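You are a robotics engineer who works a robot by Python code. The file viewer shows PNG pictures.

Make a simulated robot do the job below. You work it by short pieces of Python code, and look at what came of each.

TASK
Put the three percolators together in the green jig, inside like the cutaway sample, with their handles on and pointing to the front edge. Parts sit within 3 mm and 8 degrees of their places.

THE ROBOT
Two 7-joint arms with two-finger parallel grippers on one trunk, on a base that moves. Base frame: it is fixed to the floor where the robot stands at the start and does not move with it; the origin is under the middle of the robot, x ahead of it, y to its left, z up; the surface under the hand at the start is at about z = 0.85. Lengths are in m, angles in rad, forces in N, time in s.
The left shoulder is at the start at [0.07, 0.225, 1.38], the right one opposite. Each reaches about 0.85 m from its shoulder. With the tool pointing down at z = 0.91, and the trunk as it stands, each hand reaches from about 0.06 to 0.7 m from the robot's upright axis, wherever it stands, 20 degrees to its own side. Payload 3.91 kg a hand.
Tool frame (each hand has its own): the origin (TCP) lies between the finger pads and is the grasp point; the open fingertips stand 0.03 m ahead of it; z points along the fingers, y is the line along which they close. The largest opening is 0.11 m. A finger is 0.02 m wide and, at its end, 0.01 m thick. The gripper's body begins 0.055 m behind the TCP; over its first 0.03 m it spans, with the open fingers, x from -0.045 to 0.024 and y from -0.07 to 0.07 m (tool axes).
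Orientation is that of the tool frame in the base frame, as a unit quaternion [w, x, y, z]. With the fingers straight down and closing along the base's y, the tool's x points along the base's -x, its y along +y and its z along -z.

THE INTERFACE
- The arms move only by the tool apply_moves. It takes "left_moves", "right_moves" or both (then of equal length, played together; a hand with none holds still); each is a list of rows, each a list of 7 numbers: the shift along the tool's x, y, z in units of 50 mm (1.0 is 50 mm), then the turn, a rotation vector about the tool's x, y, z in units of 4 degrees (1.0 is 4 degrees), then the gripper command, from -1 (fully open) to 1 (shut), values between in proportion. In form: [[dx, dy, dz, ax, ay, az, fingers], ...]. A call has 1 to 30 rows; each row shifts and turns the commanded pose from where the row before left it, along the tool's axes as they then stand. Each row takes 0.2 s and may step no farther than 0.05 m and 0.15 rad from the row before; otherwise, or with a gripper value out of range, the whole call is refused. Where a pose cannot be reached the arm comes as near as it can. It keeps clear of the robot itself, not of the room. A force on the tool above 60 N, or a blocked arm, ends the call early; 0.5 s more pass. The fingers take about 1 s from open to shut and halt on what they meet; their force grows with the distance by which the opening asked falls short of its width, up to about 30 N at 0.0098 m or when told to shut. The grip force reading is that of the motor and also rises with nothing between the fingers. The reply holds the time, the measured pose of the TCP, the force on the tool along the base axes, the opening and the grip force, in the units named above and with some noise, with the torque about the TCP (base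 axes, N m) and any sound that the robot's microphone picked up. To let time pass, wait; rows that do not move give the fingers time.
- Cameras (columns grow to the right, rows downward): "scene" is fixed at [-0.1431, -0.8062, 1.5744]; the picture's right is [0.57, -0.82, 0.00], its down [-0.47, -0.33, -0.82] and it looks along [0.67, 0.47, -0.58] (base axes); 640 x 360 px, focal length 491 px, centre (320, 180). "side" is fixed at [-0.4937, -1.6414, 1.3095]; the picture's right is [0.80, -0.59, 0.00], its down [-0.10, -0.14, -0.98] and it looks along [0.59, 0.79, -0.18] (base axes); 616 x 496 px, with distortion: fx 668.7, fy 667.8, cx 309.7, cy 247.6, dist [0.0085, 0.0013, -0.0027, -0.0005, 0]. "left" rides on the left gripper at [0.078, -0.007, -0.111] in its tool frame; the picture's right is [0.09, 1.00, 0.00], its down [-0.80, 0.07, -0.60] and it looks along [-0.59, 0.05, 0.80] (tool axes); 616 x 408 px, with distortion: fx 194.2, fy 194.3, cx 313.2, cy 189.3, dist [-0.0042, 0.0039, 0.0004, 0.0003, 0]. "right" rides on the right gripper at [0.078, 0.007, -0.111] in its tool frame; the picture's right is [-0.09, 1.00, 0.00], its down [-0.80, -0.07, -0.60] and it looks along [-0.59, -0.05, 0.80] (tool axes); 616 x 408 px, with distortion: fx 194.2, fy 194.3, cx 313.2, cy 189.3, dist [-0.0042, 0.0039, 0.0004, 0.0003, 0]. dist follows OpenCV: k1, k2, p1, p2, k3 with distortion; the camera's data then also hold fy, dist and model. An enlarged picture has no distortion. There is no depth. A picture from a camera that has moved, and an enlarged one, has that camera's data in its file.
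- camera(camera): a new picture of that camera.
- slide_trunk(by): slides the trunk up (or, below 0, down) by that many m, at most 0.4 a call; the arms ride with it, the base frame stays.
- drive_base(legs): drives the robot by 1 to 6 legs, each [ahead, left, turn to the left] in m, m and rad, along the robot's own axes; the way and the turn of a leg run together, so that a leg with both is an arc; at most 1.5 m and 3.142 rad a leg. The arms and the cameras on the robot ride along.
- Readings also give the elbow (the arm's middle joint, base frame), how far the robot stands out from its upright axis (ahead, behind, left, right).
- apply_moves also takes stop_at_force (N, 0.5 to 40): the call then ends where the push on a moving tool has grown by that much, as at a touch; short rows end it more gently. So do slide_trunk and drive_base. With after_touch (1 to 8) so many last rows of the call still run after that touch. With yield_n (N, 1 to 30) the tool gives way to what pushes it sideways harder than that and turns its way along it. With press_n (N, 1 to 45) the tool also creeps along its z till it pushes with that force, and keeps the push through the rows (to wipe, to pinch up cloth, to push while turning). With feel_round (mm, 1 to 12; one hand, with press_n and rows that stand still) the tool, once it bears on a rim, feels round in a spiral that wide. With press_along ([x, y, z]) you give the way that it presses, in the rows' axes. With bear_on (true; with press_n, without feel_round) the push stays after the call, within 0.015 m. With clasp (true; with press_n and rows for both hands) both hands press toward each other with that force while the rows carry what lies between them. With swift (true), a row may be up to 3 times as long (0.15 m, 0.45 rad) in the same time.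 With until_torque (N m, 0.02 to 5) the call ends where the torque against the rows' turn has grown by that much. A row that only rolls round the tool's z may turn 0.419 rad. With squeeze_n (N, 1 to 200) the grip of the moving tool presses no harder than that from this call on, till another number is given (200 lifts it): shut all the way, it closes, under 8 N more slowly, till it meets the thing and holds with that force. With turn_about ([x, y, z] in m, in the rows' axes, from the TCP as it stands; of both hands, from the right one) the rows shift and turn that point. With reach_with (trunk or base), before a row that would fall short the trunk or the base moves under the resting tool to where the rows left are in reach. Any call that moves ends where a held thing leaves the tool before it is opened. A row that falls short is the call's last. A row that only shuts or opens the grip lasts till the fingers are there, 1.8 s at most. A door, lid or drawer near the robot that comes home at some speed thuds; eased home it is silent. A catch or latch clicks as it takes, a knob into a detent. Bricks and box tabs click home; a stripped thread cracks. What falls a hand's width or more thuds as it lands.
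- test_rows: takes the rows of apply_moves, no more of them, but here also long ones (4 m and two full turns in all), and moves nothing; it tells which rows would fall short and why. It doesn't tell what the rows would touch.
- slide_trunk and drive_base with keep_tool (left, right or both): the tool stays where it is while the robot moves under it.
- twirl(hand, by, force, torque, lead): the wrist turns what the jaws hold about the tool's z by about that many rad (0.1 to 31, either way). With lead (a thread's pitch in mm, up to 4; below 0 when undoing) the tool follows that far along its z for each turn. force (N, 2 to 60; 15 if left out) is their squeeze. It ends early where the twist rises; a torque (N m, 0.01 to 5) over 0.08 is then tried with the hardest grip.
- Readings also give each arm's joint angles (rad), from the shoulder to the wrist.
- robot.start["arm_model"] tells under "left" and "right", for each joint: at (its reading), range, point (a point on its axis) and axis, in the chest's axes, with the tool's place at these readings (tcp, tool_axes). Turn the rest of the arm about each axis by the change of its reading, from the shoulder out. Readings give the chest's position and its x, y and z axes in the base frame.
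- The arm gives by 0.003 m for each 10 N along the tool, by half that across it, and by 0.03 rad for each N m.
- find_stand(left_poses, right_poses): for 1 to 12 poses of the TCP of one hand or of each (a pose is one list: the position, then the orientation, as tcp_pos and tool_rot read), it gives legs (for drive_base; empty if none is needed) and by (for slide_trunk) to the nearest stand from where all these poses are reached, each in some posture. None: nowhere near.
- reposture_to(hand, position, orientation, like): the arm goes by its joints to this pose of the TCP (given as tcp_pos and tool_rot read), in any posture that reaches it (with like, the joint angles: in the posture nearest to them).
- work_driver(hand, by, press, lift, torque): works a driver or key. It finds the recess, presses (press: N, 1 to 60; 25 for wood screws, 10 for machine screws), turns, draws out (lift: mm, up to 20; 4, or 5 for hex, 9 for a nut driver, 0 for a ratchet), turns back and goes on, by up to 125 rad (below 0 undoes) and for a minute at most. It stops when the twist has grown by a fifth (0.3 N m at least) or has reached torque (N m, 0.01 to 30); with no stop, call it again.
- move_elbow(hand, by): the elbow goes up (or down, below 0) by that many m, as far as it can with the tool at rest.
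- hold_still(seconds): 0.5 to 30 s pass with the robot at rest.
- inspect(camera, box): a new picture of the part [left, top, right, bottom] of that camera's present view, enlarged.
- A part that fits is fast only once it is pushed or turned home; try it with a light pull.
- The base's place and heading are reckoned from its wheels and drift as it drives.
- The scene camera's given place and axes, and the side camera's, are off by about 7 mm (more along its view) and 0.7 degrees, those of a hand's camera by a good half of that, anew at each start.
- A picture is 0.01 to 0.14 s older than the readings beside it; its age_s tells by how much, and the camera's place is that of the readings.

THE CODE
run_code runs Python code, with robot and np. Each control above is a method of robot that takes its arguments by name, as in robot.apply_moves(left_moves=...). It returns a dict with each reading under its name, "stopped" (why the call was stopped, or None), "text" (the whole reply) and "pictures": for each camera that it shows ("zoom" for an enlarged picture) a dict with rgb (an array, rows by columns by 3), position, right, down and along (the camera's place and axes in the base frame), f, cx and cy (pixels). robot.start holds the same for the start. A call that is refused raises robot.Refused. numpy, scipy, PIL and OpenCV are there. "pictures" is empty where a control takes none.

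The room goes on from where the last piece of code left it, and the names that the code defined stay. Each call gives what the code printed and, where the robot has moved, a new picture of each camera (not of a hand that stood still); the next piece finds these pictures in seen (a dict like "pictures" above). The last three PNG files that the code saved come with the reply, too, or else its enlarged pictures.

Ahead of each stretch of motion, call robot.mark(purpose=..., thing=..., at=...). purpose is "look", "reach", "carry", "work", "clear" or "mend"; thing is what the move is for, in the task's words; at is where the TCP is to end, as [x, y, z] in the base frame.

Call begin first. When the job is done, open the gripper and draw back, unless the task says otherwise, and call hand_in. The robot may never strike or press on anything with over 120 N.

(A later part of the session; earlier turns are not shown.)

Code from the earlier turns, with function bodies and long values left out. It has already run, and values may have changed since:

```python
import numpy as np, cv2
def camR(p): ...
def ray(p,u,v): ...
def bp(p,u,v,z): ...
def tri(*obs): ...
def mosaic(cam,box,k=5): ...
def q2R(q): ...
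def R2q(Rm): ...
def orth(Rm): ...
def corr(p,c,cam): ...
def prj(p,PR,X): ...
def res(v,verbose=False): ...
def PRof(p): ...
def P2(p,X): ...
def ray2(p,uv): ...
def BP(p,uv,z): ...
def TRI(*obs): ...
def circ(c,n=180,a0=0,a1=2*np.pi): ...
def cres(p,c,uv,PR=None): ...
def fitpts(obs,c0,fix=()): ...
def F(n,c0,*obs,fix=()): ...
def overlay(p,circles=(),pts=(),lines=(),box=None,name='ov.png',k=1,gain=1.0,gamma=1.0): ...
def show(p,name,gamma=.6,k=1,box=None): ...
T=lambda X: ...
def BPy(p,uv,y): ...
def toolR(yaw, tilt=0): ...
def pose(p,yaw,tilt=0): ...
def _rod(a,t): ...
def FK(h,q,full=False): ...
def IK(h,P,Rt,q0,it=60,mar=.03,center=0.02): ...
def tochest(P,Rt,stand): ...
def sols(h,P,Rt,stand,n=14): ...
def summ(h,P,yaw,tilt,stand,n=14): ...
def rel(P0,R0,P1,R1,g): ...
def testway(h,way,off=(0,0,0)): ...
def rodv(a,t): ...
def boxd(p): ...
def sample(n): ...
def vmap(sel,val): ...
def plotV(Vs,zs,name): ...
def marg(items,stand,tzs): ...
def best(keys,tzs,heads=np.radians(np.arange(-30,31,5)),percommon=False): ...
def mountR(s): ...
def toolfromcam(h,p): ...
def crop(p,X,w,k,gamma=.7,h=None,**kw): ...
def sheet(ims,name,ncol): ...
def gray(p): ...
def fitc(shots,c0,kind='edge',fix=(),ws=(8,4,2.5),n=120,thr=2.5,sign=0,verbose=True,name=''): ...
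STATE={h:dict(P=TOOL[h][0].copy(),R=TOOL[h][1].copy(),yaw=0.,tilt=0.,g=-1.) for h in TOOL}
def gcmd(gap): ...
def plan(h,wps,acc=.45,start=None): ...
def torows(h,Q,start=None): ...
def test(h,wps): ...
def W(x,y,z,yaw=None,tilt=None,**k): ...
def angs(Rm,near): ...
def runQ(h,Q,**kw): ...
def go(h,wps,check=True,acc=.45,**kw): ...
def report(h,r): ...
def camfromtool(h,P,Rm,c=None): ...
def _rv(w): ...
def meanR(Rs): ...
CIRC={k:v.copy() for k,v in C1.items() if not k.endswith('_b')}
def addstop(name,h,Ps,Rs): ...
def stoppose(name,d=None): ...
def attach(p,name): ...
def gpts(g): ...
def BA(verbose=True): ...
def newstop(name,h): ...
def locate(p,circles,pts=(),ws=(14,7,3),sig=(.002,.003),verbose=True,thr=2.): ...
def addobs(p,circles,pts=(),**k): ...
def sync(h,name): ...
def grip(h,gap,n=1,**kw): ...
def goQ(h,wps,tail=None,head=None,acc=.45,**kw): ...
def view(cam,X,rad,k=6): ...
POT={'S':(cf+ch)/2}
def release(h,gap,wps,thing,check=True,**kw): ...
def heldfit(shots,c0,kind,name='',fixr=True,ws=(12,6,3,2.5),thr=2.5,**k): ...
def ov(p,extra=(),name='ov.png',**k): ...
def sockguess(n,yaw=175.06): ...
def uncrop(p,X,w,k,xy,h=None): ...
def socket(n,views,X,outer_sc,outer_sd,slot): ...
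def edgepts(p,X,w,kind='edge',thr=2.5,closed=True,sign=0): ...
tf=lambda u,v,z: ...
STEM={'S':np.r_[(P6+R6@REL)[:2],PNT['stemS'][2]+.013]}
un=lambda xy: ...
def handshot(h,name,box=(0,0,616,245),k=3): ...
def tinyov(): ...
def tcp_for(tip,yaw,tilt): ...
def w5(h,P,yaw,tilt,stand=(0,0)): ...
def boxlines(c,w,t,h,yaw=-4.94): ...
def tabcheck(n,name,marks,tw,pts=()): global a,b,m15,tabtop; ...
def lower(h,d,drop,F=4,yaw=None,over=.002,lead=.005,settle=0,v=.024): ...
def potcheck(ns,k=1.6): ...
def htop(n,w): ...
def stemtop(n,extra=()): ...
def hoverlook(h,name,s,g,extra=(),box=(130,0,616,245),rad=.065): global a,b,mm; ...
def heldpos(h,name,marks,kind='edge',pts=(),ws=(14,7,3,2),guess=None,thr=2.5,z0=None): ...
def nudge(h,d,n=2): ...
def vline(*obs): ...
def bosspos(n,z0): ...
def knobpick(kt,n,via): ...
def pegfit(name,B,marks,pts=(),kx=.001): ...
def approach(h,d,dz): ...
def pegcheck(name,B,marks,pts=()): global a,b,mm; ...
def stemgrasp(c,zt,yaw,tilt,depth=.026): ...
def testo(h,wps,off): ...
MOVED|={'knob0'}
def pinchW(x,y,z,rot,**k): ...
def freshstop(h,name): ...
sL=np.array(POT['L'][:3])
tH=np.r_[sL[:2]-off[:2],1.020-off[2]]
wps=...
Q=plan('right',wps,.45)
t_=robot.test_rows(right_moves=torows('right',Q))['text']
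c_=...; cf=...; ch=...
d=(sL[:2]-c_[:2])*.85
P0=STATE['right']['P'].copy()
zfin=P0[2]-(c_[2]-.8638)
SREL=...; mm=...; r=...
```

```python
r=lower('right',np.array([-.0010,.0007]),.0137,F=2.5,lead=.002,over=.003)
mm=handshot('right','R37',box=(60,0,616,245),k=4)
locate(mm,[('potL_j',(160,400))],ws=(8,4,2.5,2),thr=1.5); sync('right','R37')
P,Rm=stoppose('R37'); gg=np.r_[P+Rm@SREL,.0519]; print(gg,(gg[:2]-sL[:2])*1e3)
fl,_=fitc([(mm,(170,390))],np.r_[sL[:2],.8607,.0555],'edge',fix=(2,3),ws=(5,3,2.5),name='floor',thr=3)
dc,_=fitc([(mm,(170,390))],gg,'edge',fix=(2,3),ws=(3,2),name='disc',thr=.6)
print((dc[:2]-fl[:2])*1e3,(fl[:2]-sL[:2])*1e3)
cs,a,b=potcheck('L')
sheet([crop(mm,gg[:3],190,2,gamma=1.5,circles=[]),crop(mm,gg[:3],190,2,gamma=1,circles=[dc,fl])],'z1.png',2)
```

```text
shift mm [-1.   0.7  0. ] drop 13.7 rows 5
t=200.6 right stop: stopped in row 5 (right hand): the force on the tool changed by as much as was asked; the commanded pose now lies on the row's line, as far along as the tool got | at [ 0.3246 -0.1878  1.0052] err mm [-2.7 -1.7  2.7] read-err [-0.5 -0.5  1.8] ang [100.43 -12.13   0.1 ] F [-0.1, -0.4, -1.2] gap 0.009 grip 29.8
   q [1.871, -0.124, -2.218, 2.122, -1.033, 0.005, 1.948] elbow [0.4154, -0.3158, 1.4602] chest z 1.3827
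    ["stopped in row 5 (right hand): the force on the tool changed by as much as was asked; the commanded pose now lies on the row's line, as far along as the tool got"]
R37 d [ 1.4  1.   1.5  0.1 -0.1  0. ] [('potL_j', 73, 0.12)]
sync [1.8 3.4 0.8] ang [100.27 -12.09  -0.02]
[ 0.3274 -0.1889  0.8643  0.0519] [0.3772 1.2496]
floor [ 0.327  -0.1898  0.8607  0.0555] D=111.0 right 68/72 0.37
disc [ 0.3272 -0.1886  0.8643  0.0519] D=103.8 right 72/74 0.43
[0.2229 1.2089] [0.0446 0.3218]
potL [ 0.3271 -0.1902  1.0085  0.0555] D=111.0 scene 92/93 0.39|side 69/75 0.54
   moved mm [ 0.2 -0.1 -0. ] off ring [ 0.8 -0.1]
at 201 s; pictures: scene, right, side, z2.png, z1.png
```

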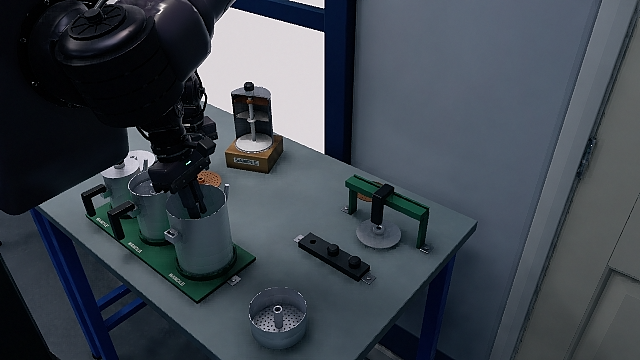

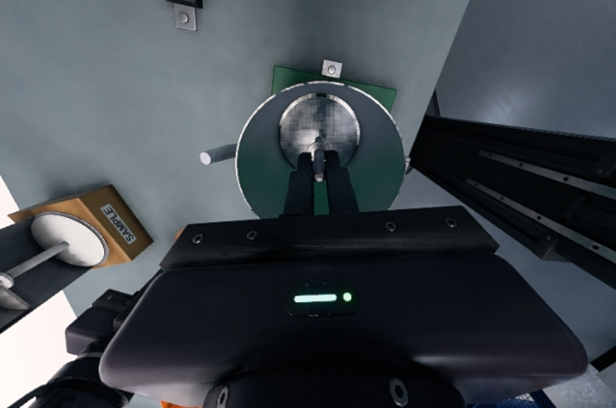

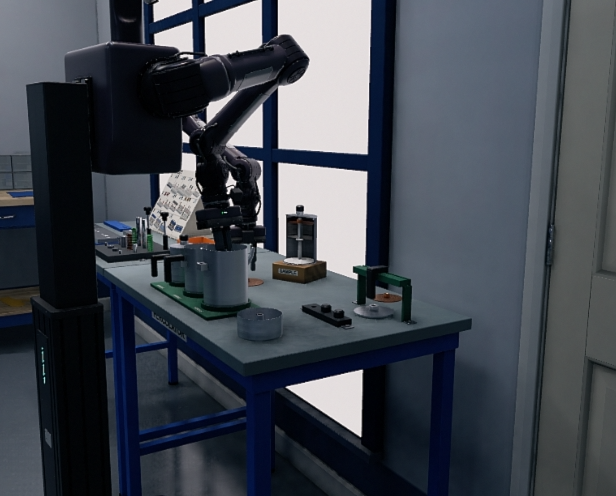

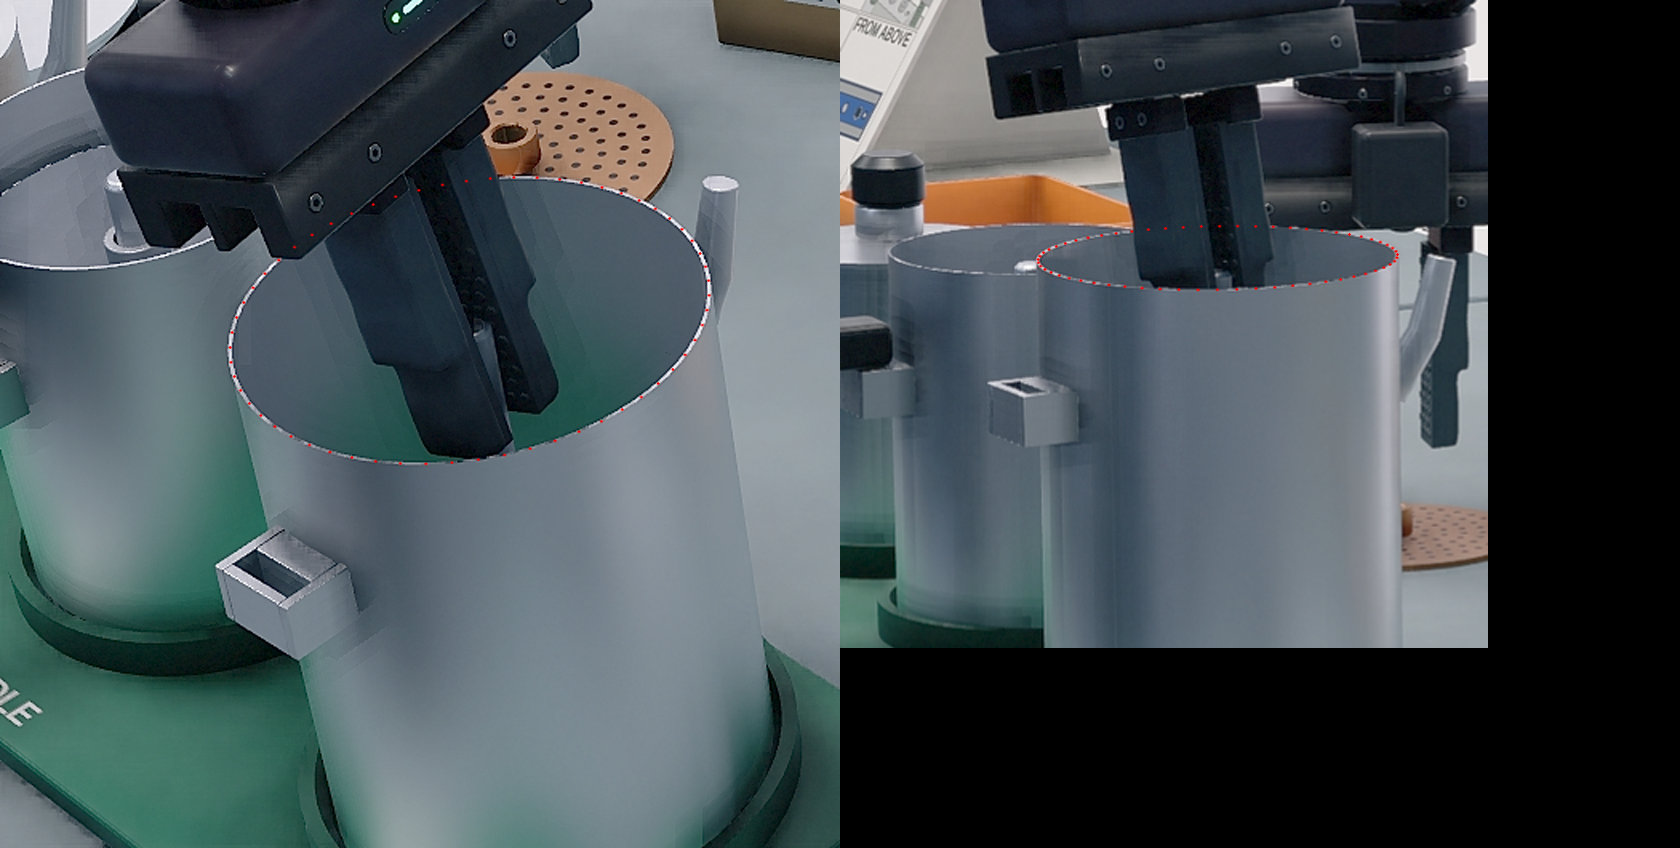

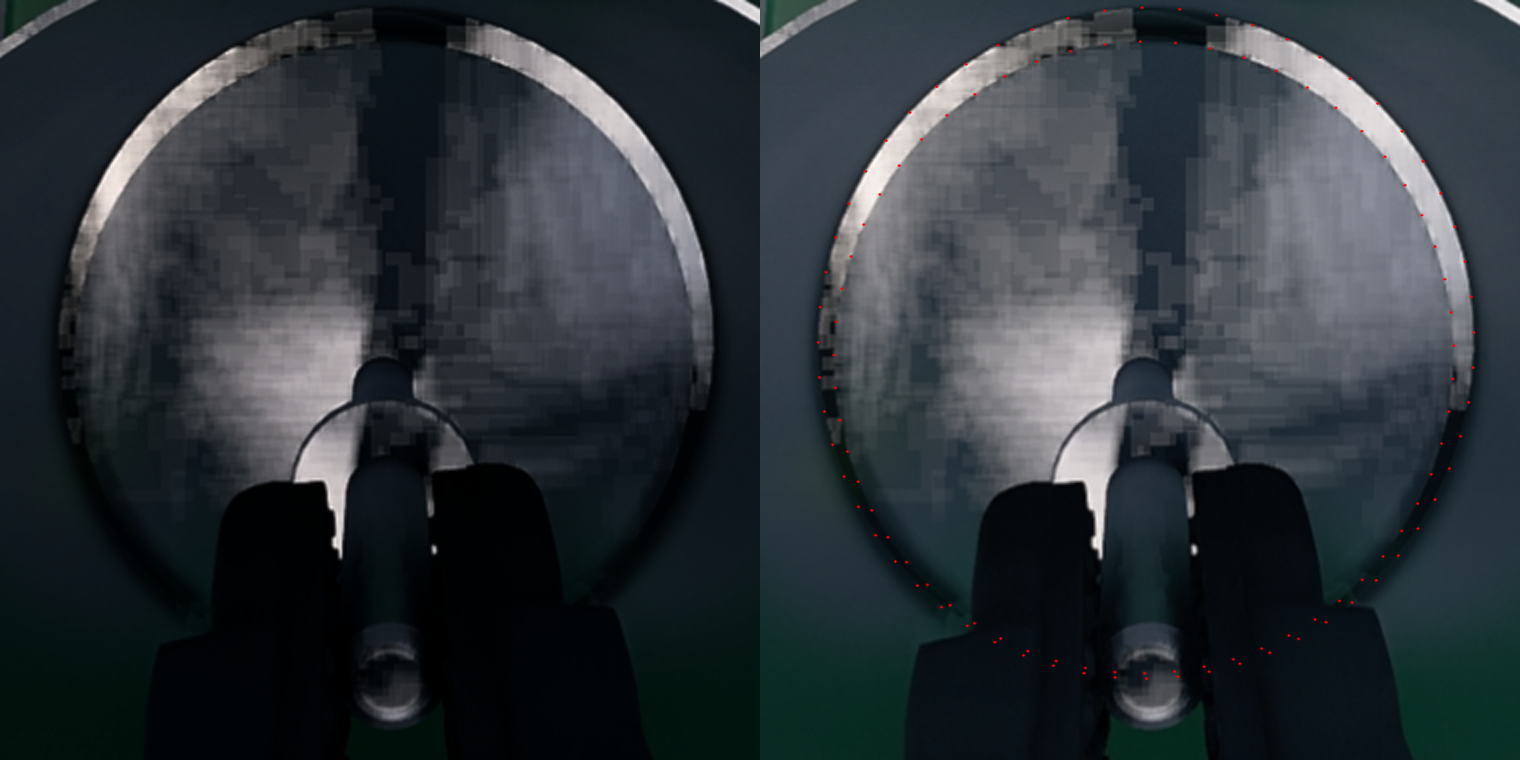

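```python
STEM['L']=np.r_[sL[:2]+[.0003,.0012],1.0025]
P=STATE['right']['P'].copy()
tBL=stemgrasp(CIRC['baskL'],.8947,175,10,.020); print(tBL,CIRC['baskL'])
wps=[W(P[0],P[1],1.065,r=.02,v=.15),W(.305,-.36,1.055,155,3,r=.05),W(tBL[0],tBL[1],tBL[2]+.043,175,10,gap=.030)]
r=release('right',.026,wps,'large stem')
mm=handshot('right','R38',box=(100,0,616,245),k=4)
locate(mm,['baskL','knob1','knob2'],ws=(8,4,2.5,2),thr=1.5); sync('right','R38')
c,a2=stemtop('L')
sheet([overlay(mm,[CIRC['baskL'],np.r_[CIRC['baskL'][:2],.8947,.00765],CIRC['knob1'],CIRC['knob2'],CIRC['lidM']],name=None,gamma=.8,k=.9)],'z1.png',1)
```

```text
[ 0.288  -0.4153  0.9042] [ 0.2845 -0.415   0.8969  0.0501]
Traceback (most recent call last):
  File "code106", line 5, in <module>
    r=release('right',.026,wps,'large stem')
  File "code32", line 9, in release
    if 'every row is in reach' not in t_['text']: raise RuntimeError(t_['text'])
                                                  ^^^^^^^^^^^^^^^^^^^^^^^^^^^^^^
RuntimeError: right hand would fall short: row 9, 10 (row 9: joint 4, 5 at its end (1 is at the shoulder); short by 0.008 m and 0.052 rad; another posture of the arm reaches the last pose; with reach_with the robot looks for a place from which the rows are in reach)
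at 201 s; pictures: scene, side
```

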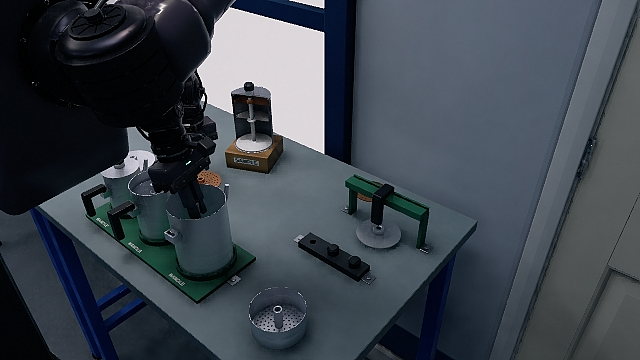

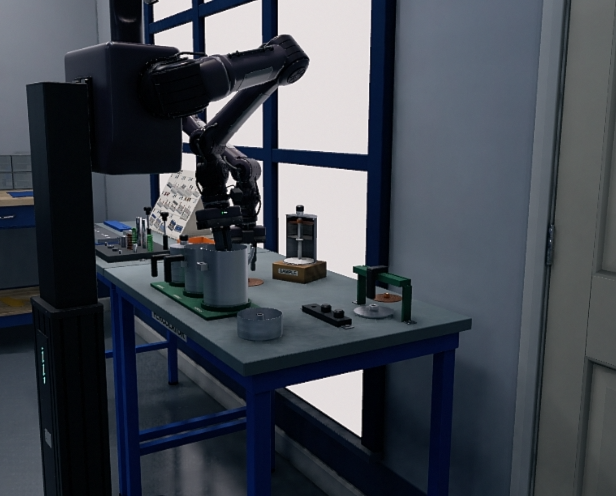

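```python
def drytest(h,wps,gap=None):
    s0=dict(STATE[h])
    if gap is not None: s0['g']=gcmd(gap)
    Q=plan(h,wps,start=s0); return robot.test_rows(**{h+'_moves':torows(h,Q if len(Q)<=30 else Q[np.linspace(0,len(Q)-1,30).round().astype(int)])})['text']
wps=[W(P[0],P[1],1.062,r=.015,v=.15),W(.34,-.29,1.06,140,4,r=.04),W(.33,-.385,1.0,168,10,r=.04),W(tBL[0],tBL[1],tBL[2]+.043,175,10,gap=.030)]
t_=drytest('right',wps); print(t_)
if 'every row' in t_:
    r=release('right',.026,wps,'large stem')
    mm=handshot('right','R38',box=(100,0,616,245),k=4)
    locate(mm,['baskL','knob1','knob2'],ws=(8,4,2.5,2),thr=1.5); sync('right','R38')
    c,a2=stemtop('L')
    sheet([overlay(mm,[CIRC['baskL'],np.r_[CIRC['baskL'][:2],.8947,.00765],CIRC['knob1'],CIRC['knob2'],CIRC['lidM']],name=None,gamma=.8,k=.9)],'z1.png',1)
```

```text
every row is in reach
rows 15
t=204.5 right stop: None | at [ 0.2858 -0.4204  0.9443] err mm [-2.1 -5.1 -2.9] read-err [-0.4 -5.  -2.7] ang [175.42  10.14   0.12] F [-0.5, -1.1, -0.2] gap 0.0291 grip 0.1
   q [1.429, 1.25, -2.192, 2.234, -1.068, -0.335, -0.597] elbow [0.2349, -0.6486, 1.3571] chest z 1.3822
R38 d [ 2.3  0.8  0.6 -0.1 -0.7 -0. ] [('baskL', 83, 0.14)]
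sync [ 0.3 -2.5 -2.5] ang [175.23  10.04   0.07]
stem L [ 0.3273 -0.1876  1.0013  0.0048] D=9.6 scene 48/48 0.46
   off pot [0.3 2.5]
at 204 s; pictures: scene, right, side, z1.png
```

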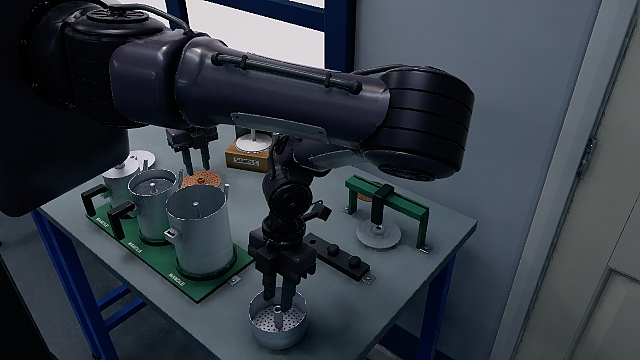

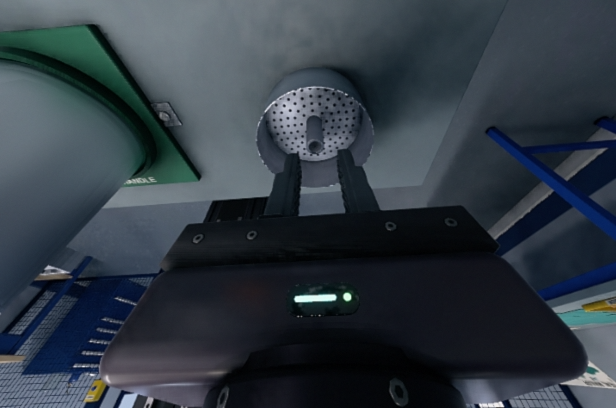

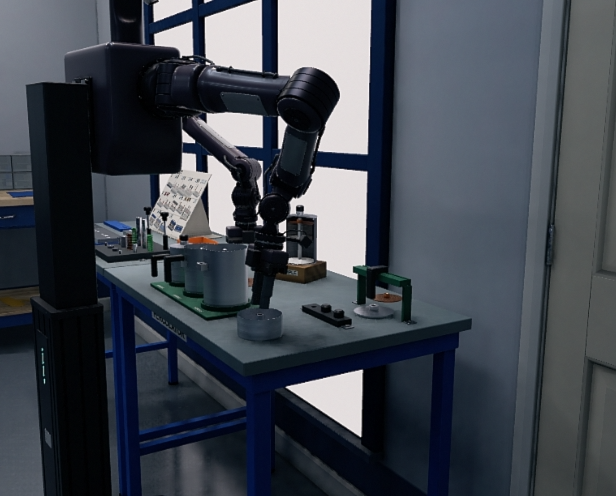

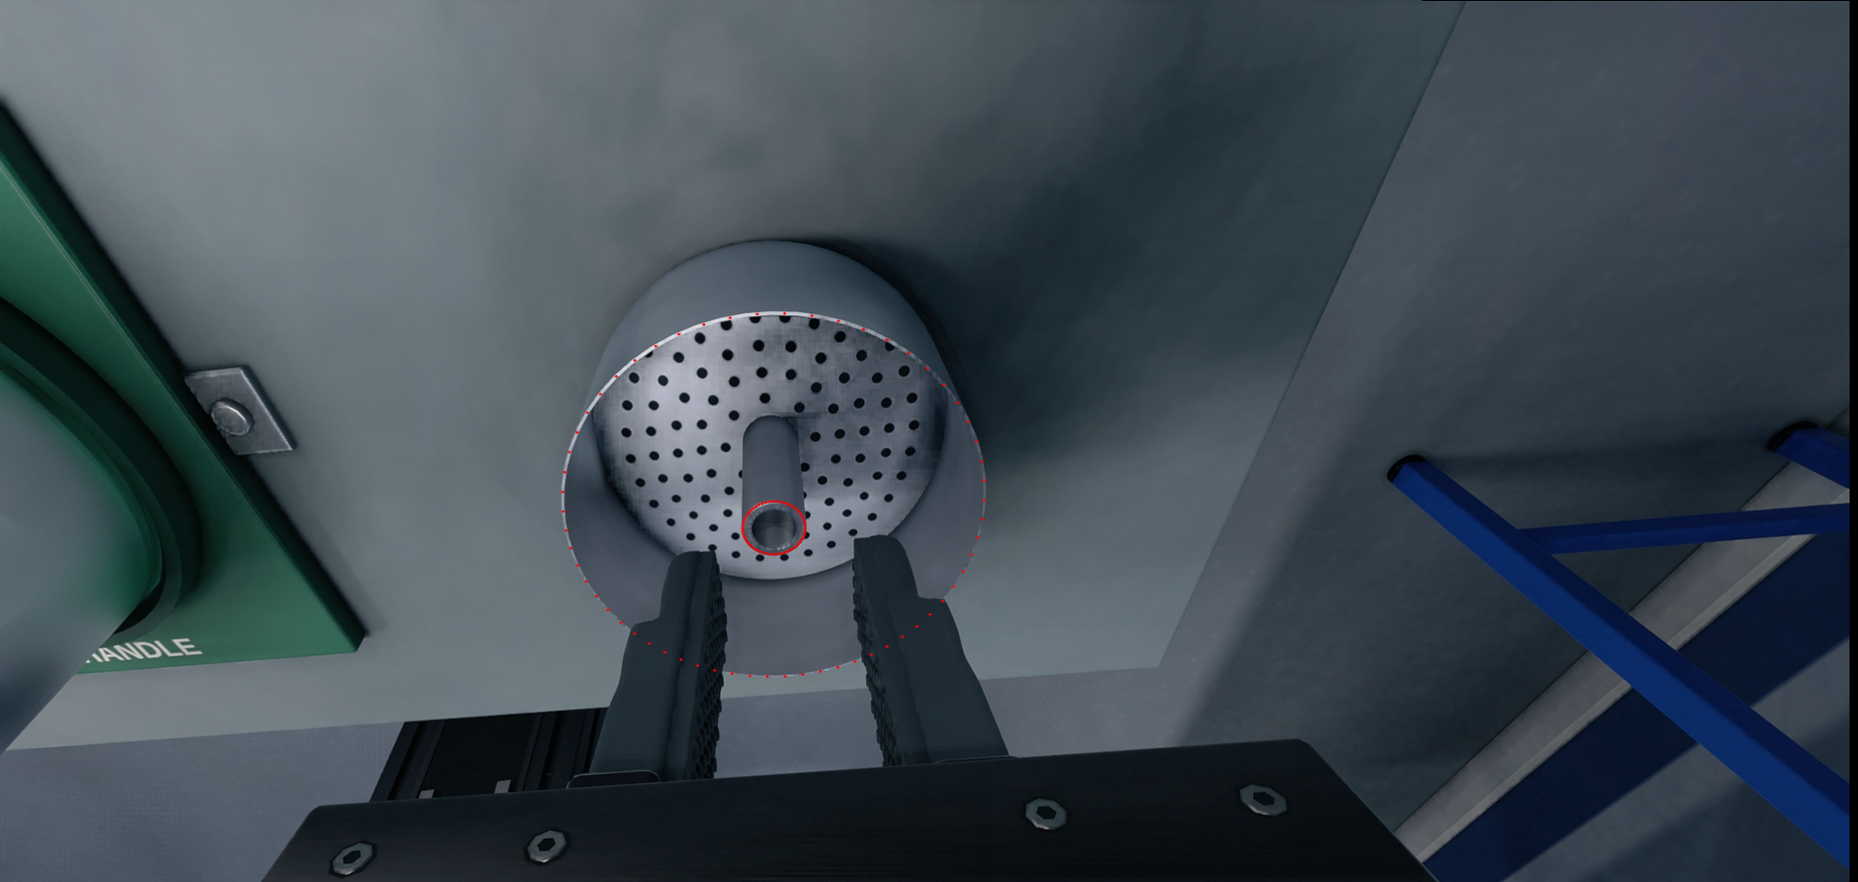

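```python
robot.mark(purpose='reach',thing='large basket',at=[float(x) for x in tBL])
r=goQ('right',[W(tBL[0],tBL[1]-.001,tBL[2]-.001,v=.1)],tail='shut')
mm=handshot('right','R39',box=(100,0,616,245),k=4)
P,Rm=stoppose('R39'); print(P)
cb,_=fitc([mm],CIRC['baskL'],'ridge',fix=(3,),ws=(14,7,3,2),name='bask',thr=1.5)
BREL=Rm.T@(cb[:3]-P); print(BREL)
sa=view('scene',STEM['L'],.02); sb=view('side',STEM['L'],.02)
cs=[np.r_[STEM['L'][:2],z,r_] for z,r_ in ((1.0025,.0031),(1.0005,.005),(.99,.005))]
sheet([crop(mm,cb[:3],360,1,circles=[cb]),crop(sa,STEM['L'],50,6,circles=cs,gamma=.6),crop(sb,STEM['L'],50,6,circles=cs[:2],gamma=.6)],'z1.png',3)
```

```text
rows 4
t=206.6 right stop: None | at [ 0.289  -0.4161  0.902 ] err mm [ 1.   0.2 -1.3] read-err [ 0.8  0.5 -1.6] ang [175.35  10.33  -0.09] F [-0.3, 0.5, 0.1] gap 0.0149 grip 29.7
   q [1.281, 1.166, -2.161, 2.112, -0.958, -0.365, -0.649] elbow [0.2518, -0.64, 1.3295] chest z 1.3821
[ 0.2882 -0.4142  0.9015]
bask [ 0.2841 -0.4138  0.8957  0.0501] D=100.2 right 41/47 0.54
[-0.003  -0.      0.0064]
at 207 s; pictures: scene, right, side
```

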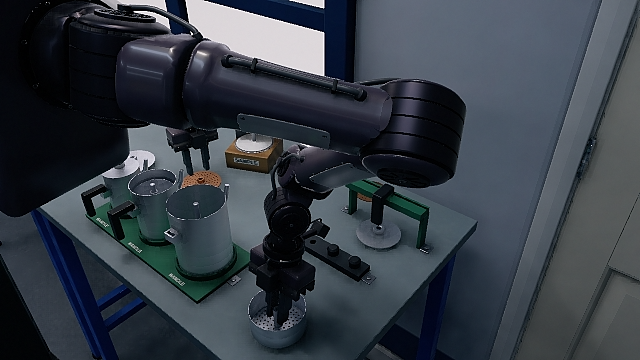

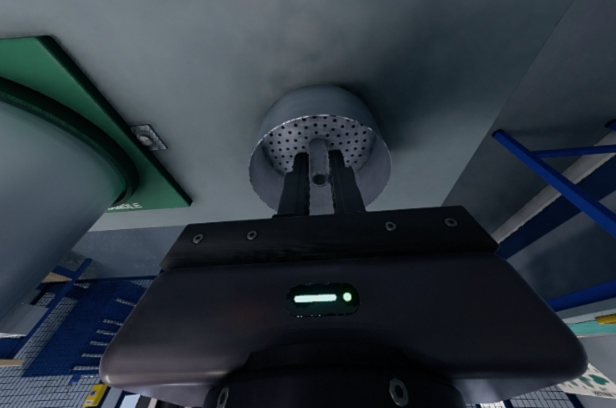

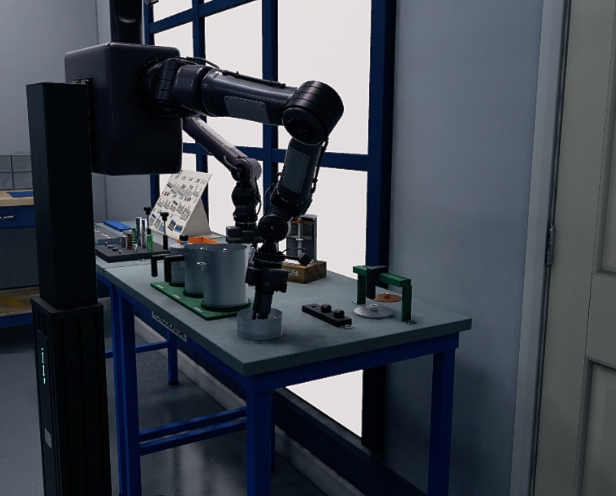

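```python
sheet([crop(mm,cb[:3],330,1,circles=[cb]),crop(sa,STEM['L'],50,6,circles=cs,gamma=.6),crop(sb,STEM['L'],50,6,circles=cs[:2],gamma=.6)],'z1.png',3)
sLt=STEM['L'].copy()
off=toolR(175,10)@BREL; tH=np.r_[sLt[:2]-off[:2],1.0085+.0492+.008-off[2]]; print(off,tH)
P=STATE['right']['P']
wps=[W(P[0]+.005,P[1]+.003,.95,r=.02,v=.15),W(.335,-.375,1.03,175,10,r=.03),W(.34,-.315,1.09,175,10,r=.03),W(tH[0]+.002,tH[1]-.02,1.09,175,10,r=.012),W(*tH,175,10,v=.1)]
print(drytest('right',wps)); Q=plan('right',wps); print(np.round(Q,3))
```

```text
[-0.004   0.0004 -0.0058] [ 0.3313 -0.1893  1.0715]
every row is in reach
[[  0.289  -0.415   0.917 175.     10.      1.   ]
 [  0.293  -0.413   0.944 175.     10.      1.   ]
 [  0.307  -0.401   0.977 175.     10.      1.   ]
 [  0.324  -0.384   1.01  175.     10.      1.   ]
 [  0.336  -0.362   1.042 175.     10.      1.   ]
 [  0.338  -0.333   1.072 175.     10.      1.   ]
 [  0.339  -0.297   1.089 175.     10.      1.   ]
 [  0.336  -0.256   1.09  175.     10.      1.   ]
 [  0.334  -0.218   1.09  175.     10.      1.   ]
 [  0.332  -0.198   1.079 175.     10.      1.   ]
 [  0.331  -0.189   1.071 175.     10.      1.   ]]
at 207 s; pictures: scene, side, z1.png
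```

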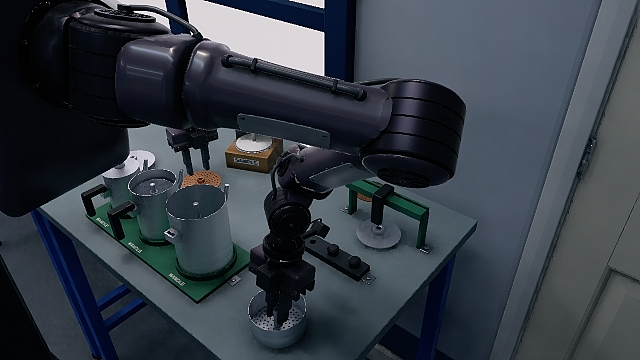

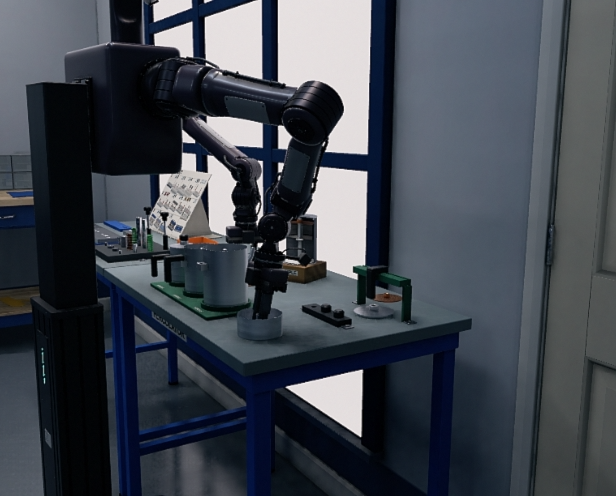

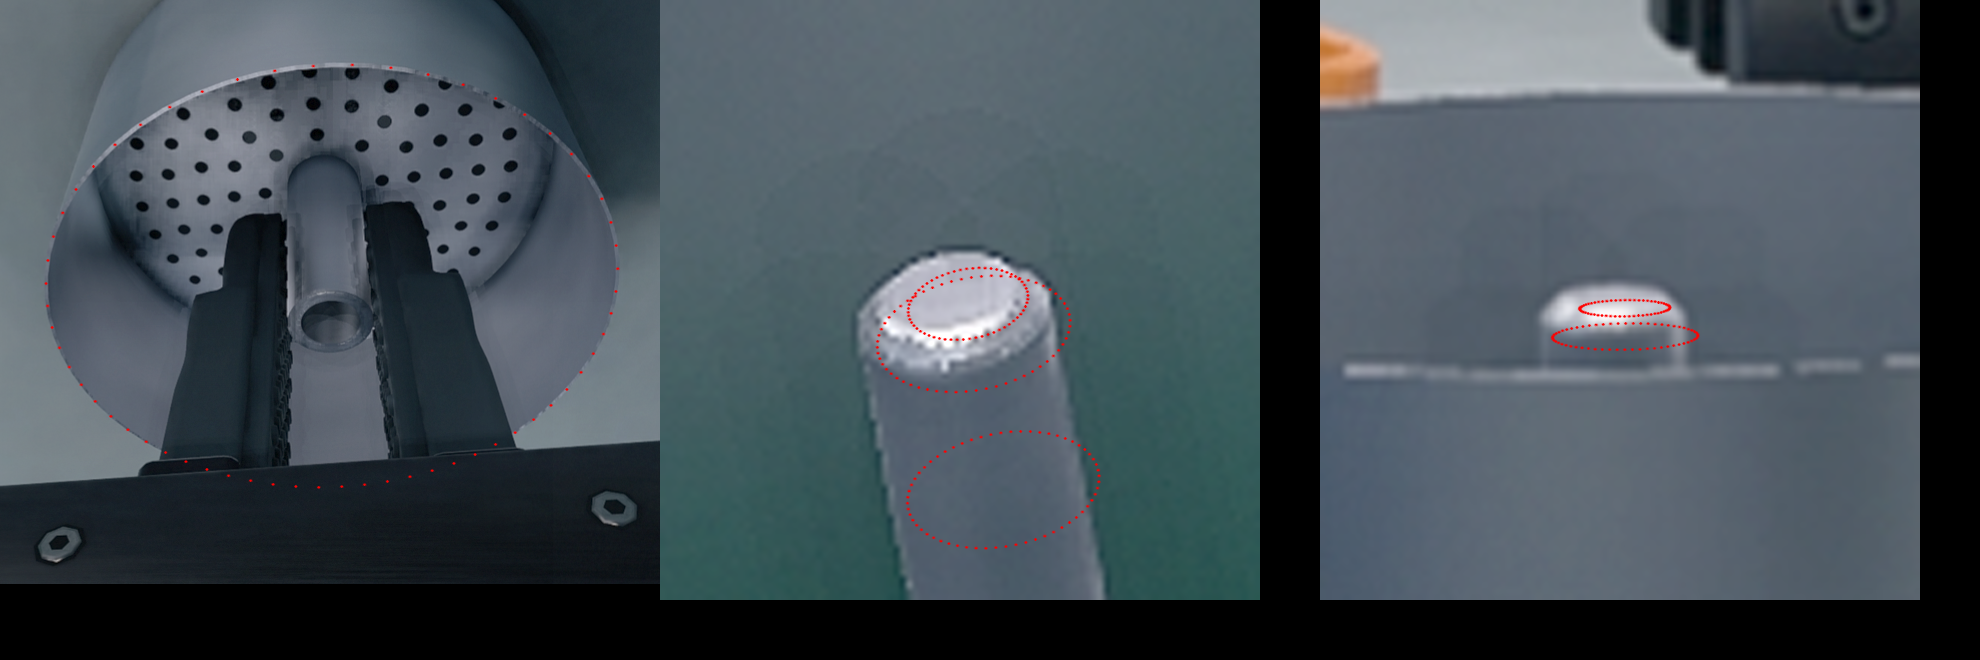

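```python
MOVED.add('baskL'); POT['L']=np.array(POT['L']); STEM['L']=np.r_[.3269,-.1883,1.003]
sLt=np.array([.3270,-.1892])
tH=np.r_[sLt[:2]-off[:2],1.0085+.0492+.008-off[2]]
wps=[W(P[0]+.005,P[1]+.003,.95,r=.02,v=.15),W(.335,-.38,1.035,175,10,r=.03),W(.34,-.325,1.093,175,10,r=.03),W(tH[0]+.001,tH[1]-.012,1.09,175,10,r=.01),W(*tH,175,10,v=.06)]
t_=drytest('right',wps); print(t_)
if 'every row' in t_:
    robot.mark(purpose='carry',thing='large basket',at=[float(tH[0]),float(tH[1]),.992])
    r=go('right',wps)
    g=np.r_[sLt[:2],1.0657,.0501]
    hoverlook('right','R40',sLt,g,box=(60,0,616,245),rad=.07)
    sheet([overlay(mm,[g,CIRC['potL_j'],CIRC['potM_j'],CIRC['lidS_j'],CIRC['spreadL']],name=None,gamma=.7,k=.8)],'z2.png',1)
```

```text
every row is in reach
rows 11
t=209.8 right stop: None | at [ 0.3327 -0.1898  1.0731] err mm [ 1.6 -0.2  1.6] read-err [1.5 0.7 0.6] ang [175.24  10.28  -0.06] F [-0.2, -0.4, -1.0] gap 0.0149 grip 29.5
   q [1.742, 0.382, -1.909, 2.222, -1.197, 0.127, 0.326] elbow [0.4103, -0.465, 1.4238] chest z 1.3824
at 210 s; pictures: scene, right, side, z1.png, z2.png
```

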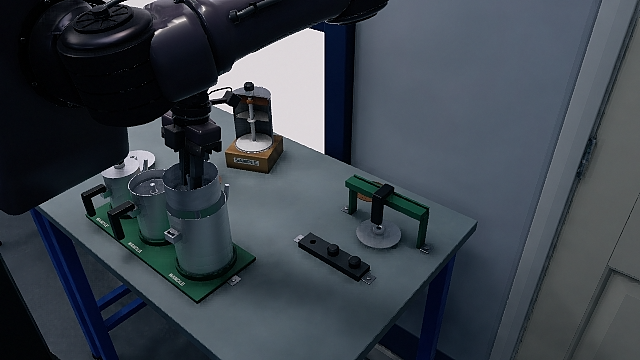

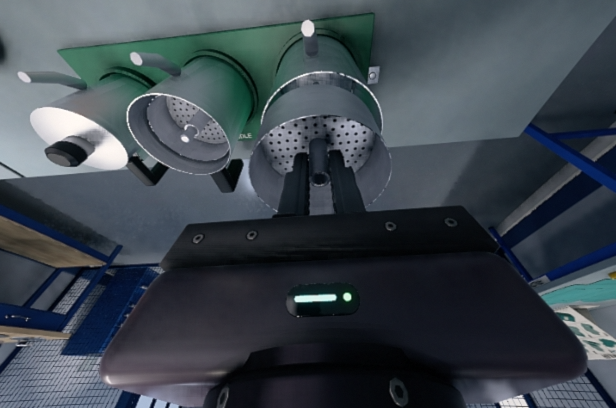

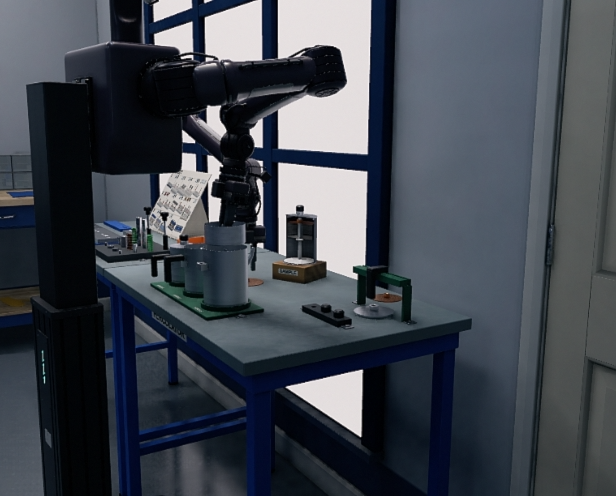

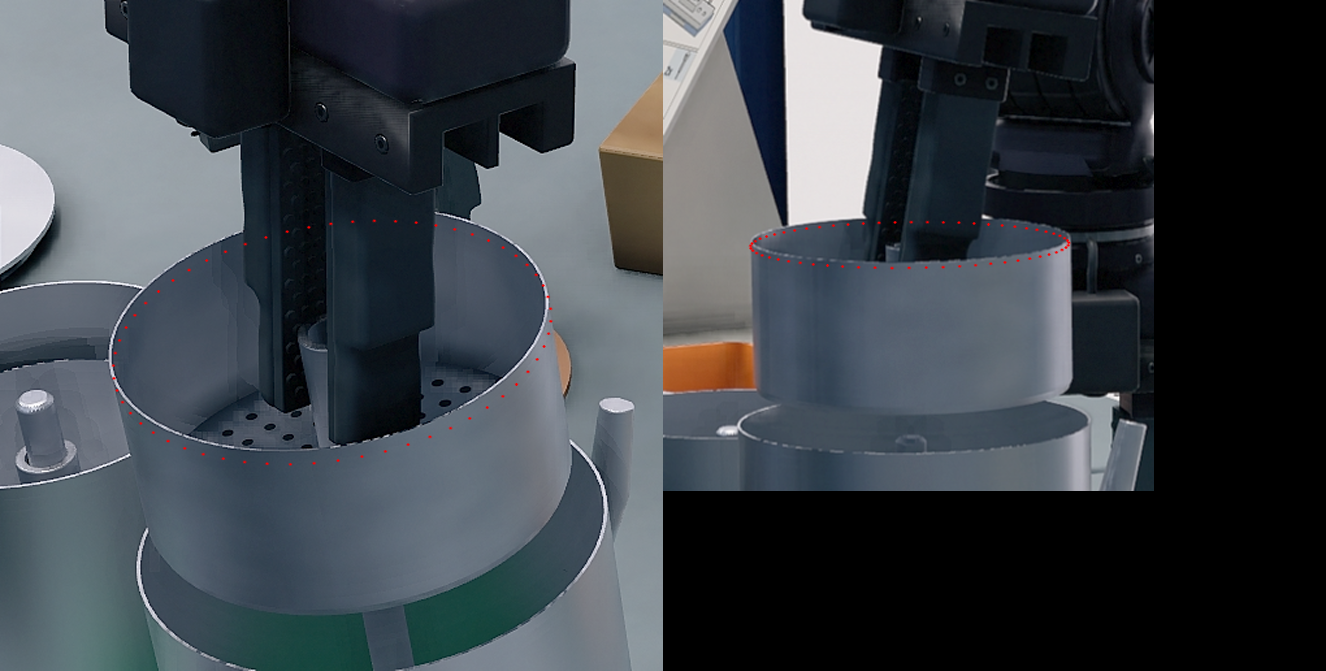

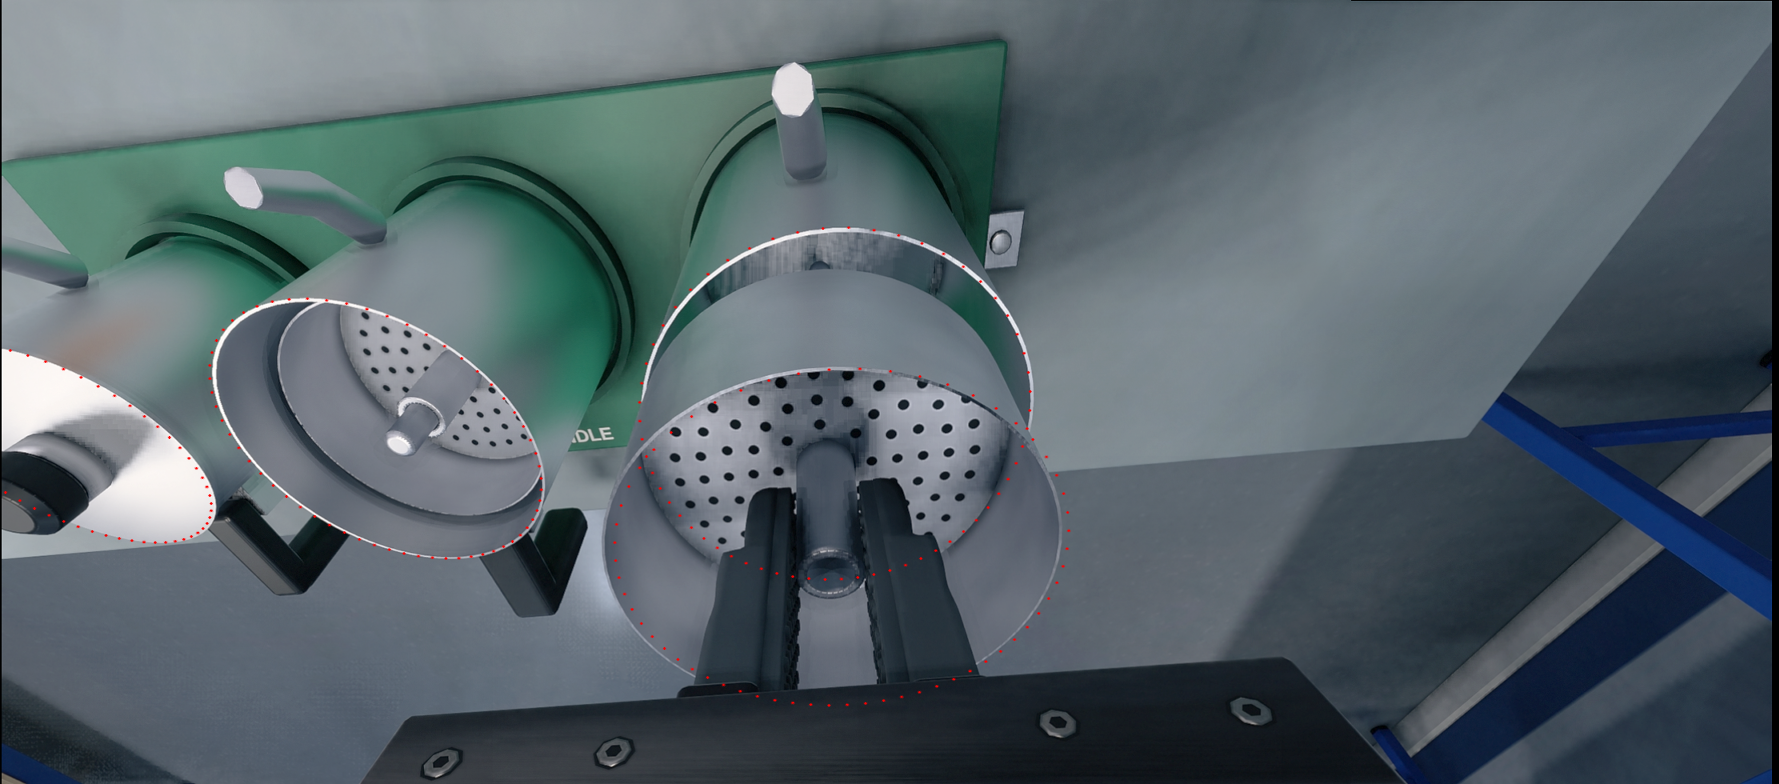

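```python
c_,ch,cf=heldpos('right','R40',['potM_j',('potL_j',(-70,70)),('lidS_j',(150,360))],kind='ridge',guess=BREL,ws=(8,4,2.5,2),thr=1.5)
print('d',(sLt[:2]-c_[:2])*1e3,(sLt[:2]-ch[:2])*1e3,(sLt[:2]-cf[:2])*1e3)
cbm,_=fitc([(mm,(60,270))],CIRC['baskM_j'],'ridge',fix=(2,3),ws=(4,2.5,2),name='baskM',thr=1.5)
```

```text
R40 d [ 0.8  0.5  0.3  1.5  3.6 -1. ] [('potM_j', 120, 0.27), ('potL_j', 46, 0.29), ('lidS_j', 62, 0.35)]
sync [1.7 2.5 1.2] ang [175.03  10.35  -0.17]
hand [ 0.3287 -0.1866  1.0669  0.0501] D=100.2 right 56/61 0.31
fixed [ 0.3293 -0.1857  1.0667  0.0501] D=100.2 scene 83/92 0.46|side 57/71 0.65
all [ 0.3288 -0.1864  1.0672  0.0501] D=100.2 right 56/62 0.82|scene 84/95 0.52|side 49/64 0.72
in tool [-0.0029 -0.0003  0.0061]
d [-1.839  -2.7708] [-1.7298 -2.5554] [-2.2798 -3.4729]
baskM [ 0.3374 -0.0437  0.966   0.0424] D=84.8 right 41/42 0.36
at 210 s; pictures: z1.png
```

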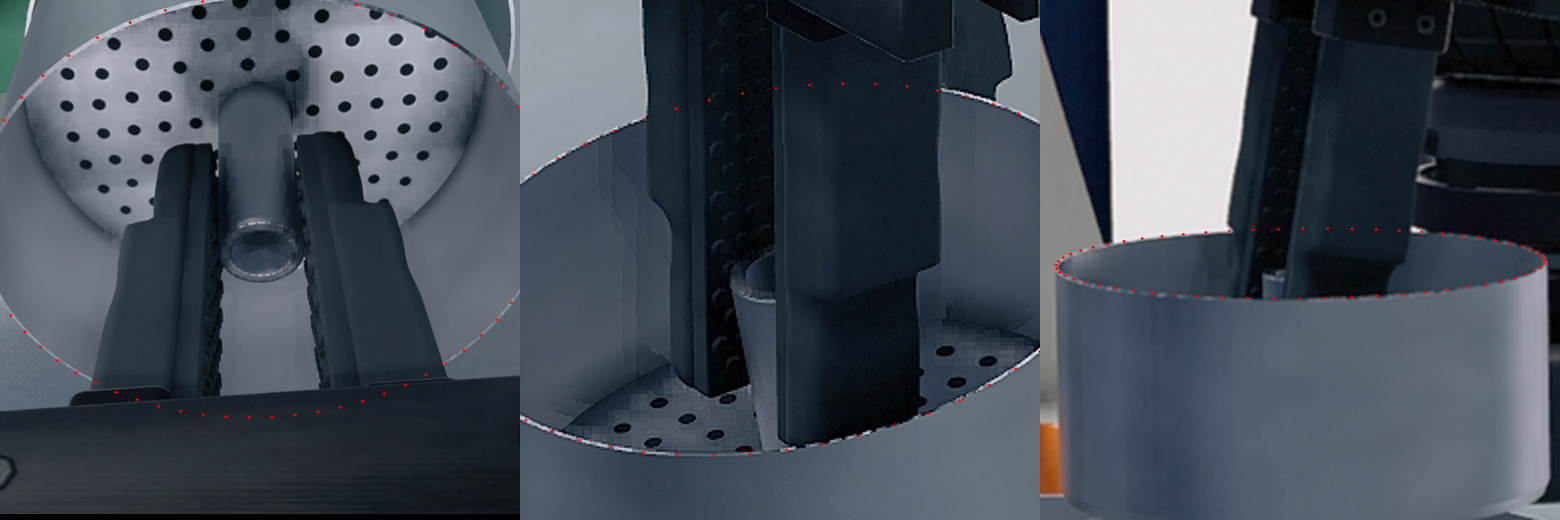

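```python
d=(sLt[:2]-c_[:2])*.85
r=lower('right',d,c_[2]-.9862,F=3,over=.003,lead=.005,settle=0)
mm=handshot('right','R41',box=(60,0,616,245),k=4)
locate(mm,[('potM_j',(100,330)),('potL_j',(-120,120))],ws=(8,4,2.5,2),thr=1.5); sync('right','R41'); P,Rm=stoppose('R41'); BREL=np.array([-.0029,-.0002,.0062]); print(P+Rm@BREL)
pm,_=fitc([(mm,(-130,130))],CIRC['potL_j'],'ridge',fix=(3,),ws=(6,3,2),name='pot',thr=1.5)
cb,_=fitc([mm],np.r_[P+Rm@BREL,.0501],'ridge',fix=(3,),ws=(4,2.5,2),name='bask',thr=1.5)
print('bask-pot',(cb-pm)*1e3)
st,_=fitc([mm],np.r_[cb[:2],1.0028,.0031],'edge',fix=(2,),ws=(8,4,2.5),n=48,name='stemtop',thr=3)
print('stem-pot',(st-pm)*1e3)
cs,a,b=potcheck('L')
sheet([overlay(mm,[pm,cb,st,CIRC['potM_j']],name=None,gamma=.7,k=.8)],'z1.png',1)
```

```text
shift mm [-1.6 -2.4  0. ] drop 81.0 rows 19
t=214.3 right stop: stopped in row 19 (right hand): the force on the tool changed by as much as was asked; the commanded pose now lies on the row's line, as far along as the tool got | at [ 0.329  -0.1915  0.9934] err mm [-2.1 -2.1  4.7] read-err [-2.5 -2.8  2.7] ang [175.24  10.32  -0.25] F [-0.8, -0.2, -0.8] gap 0.0149 grip 30.4
   q [1.588, 0.325, -2.073, 2.093, -1.08, -0.056, 0.222] elbow [0.42, -0.4493, 1.3775] chest z 1.3826
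    ["stopped in row 19 (right hand): the force on the tool changed by as much as was asked; the commanded pose now lies on the row's line, as far along as the tool got"]
R41 d [ 1.4  1.1  0.2 -0.6  4.9  2. ] [('potM_j', 73, 0.2), ('potL_j', 46, 0.29)]
sync [ 0.5  2.6 -1.1] ang [175.2   10.42  -0.11]
[ 0.3256 -0.1884  0.9868]
pot [ 0.327  -0.1902  1.0085  0.0555] D=111.0 right 46/47 0.24
bask [ 0.3256 -0.1885  0.9866  0.0501] D=100.2 right 48/48 0.29
bask-pot [ -1.3665   1.6399 -21.8791  -5.4   ]
stemtop [ 0.325  -0.1884  1.0028  0.0033] D=6.5 right 43/44 0.54
stem-pot [ -1.9621   1.7761  -5.6804 -52.2425]
potL [ 0.3271 -0.1902  1.0085  0.0555] D=111.0 scene 75/79 0.16|side 62/76 0.56
   moved mm [ 0.2 -0.  -0. ] off ring [ 0.8 -0.1]
at 214 s; pictures: scene, right, side, z2.png, z1.png
```

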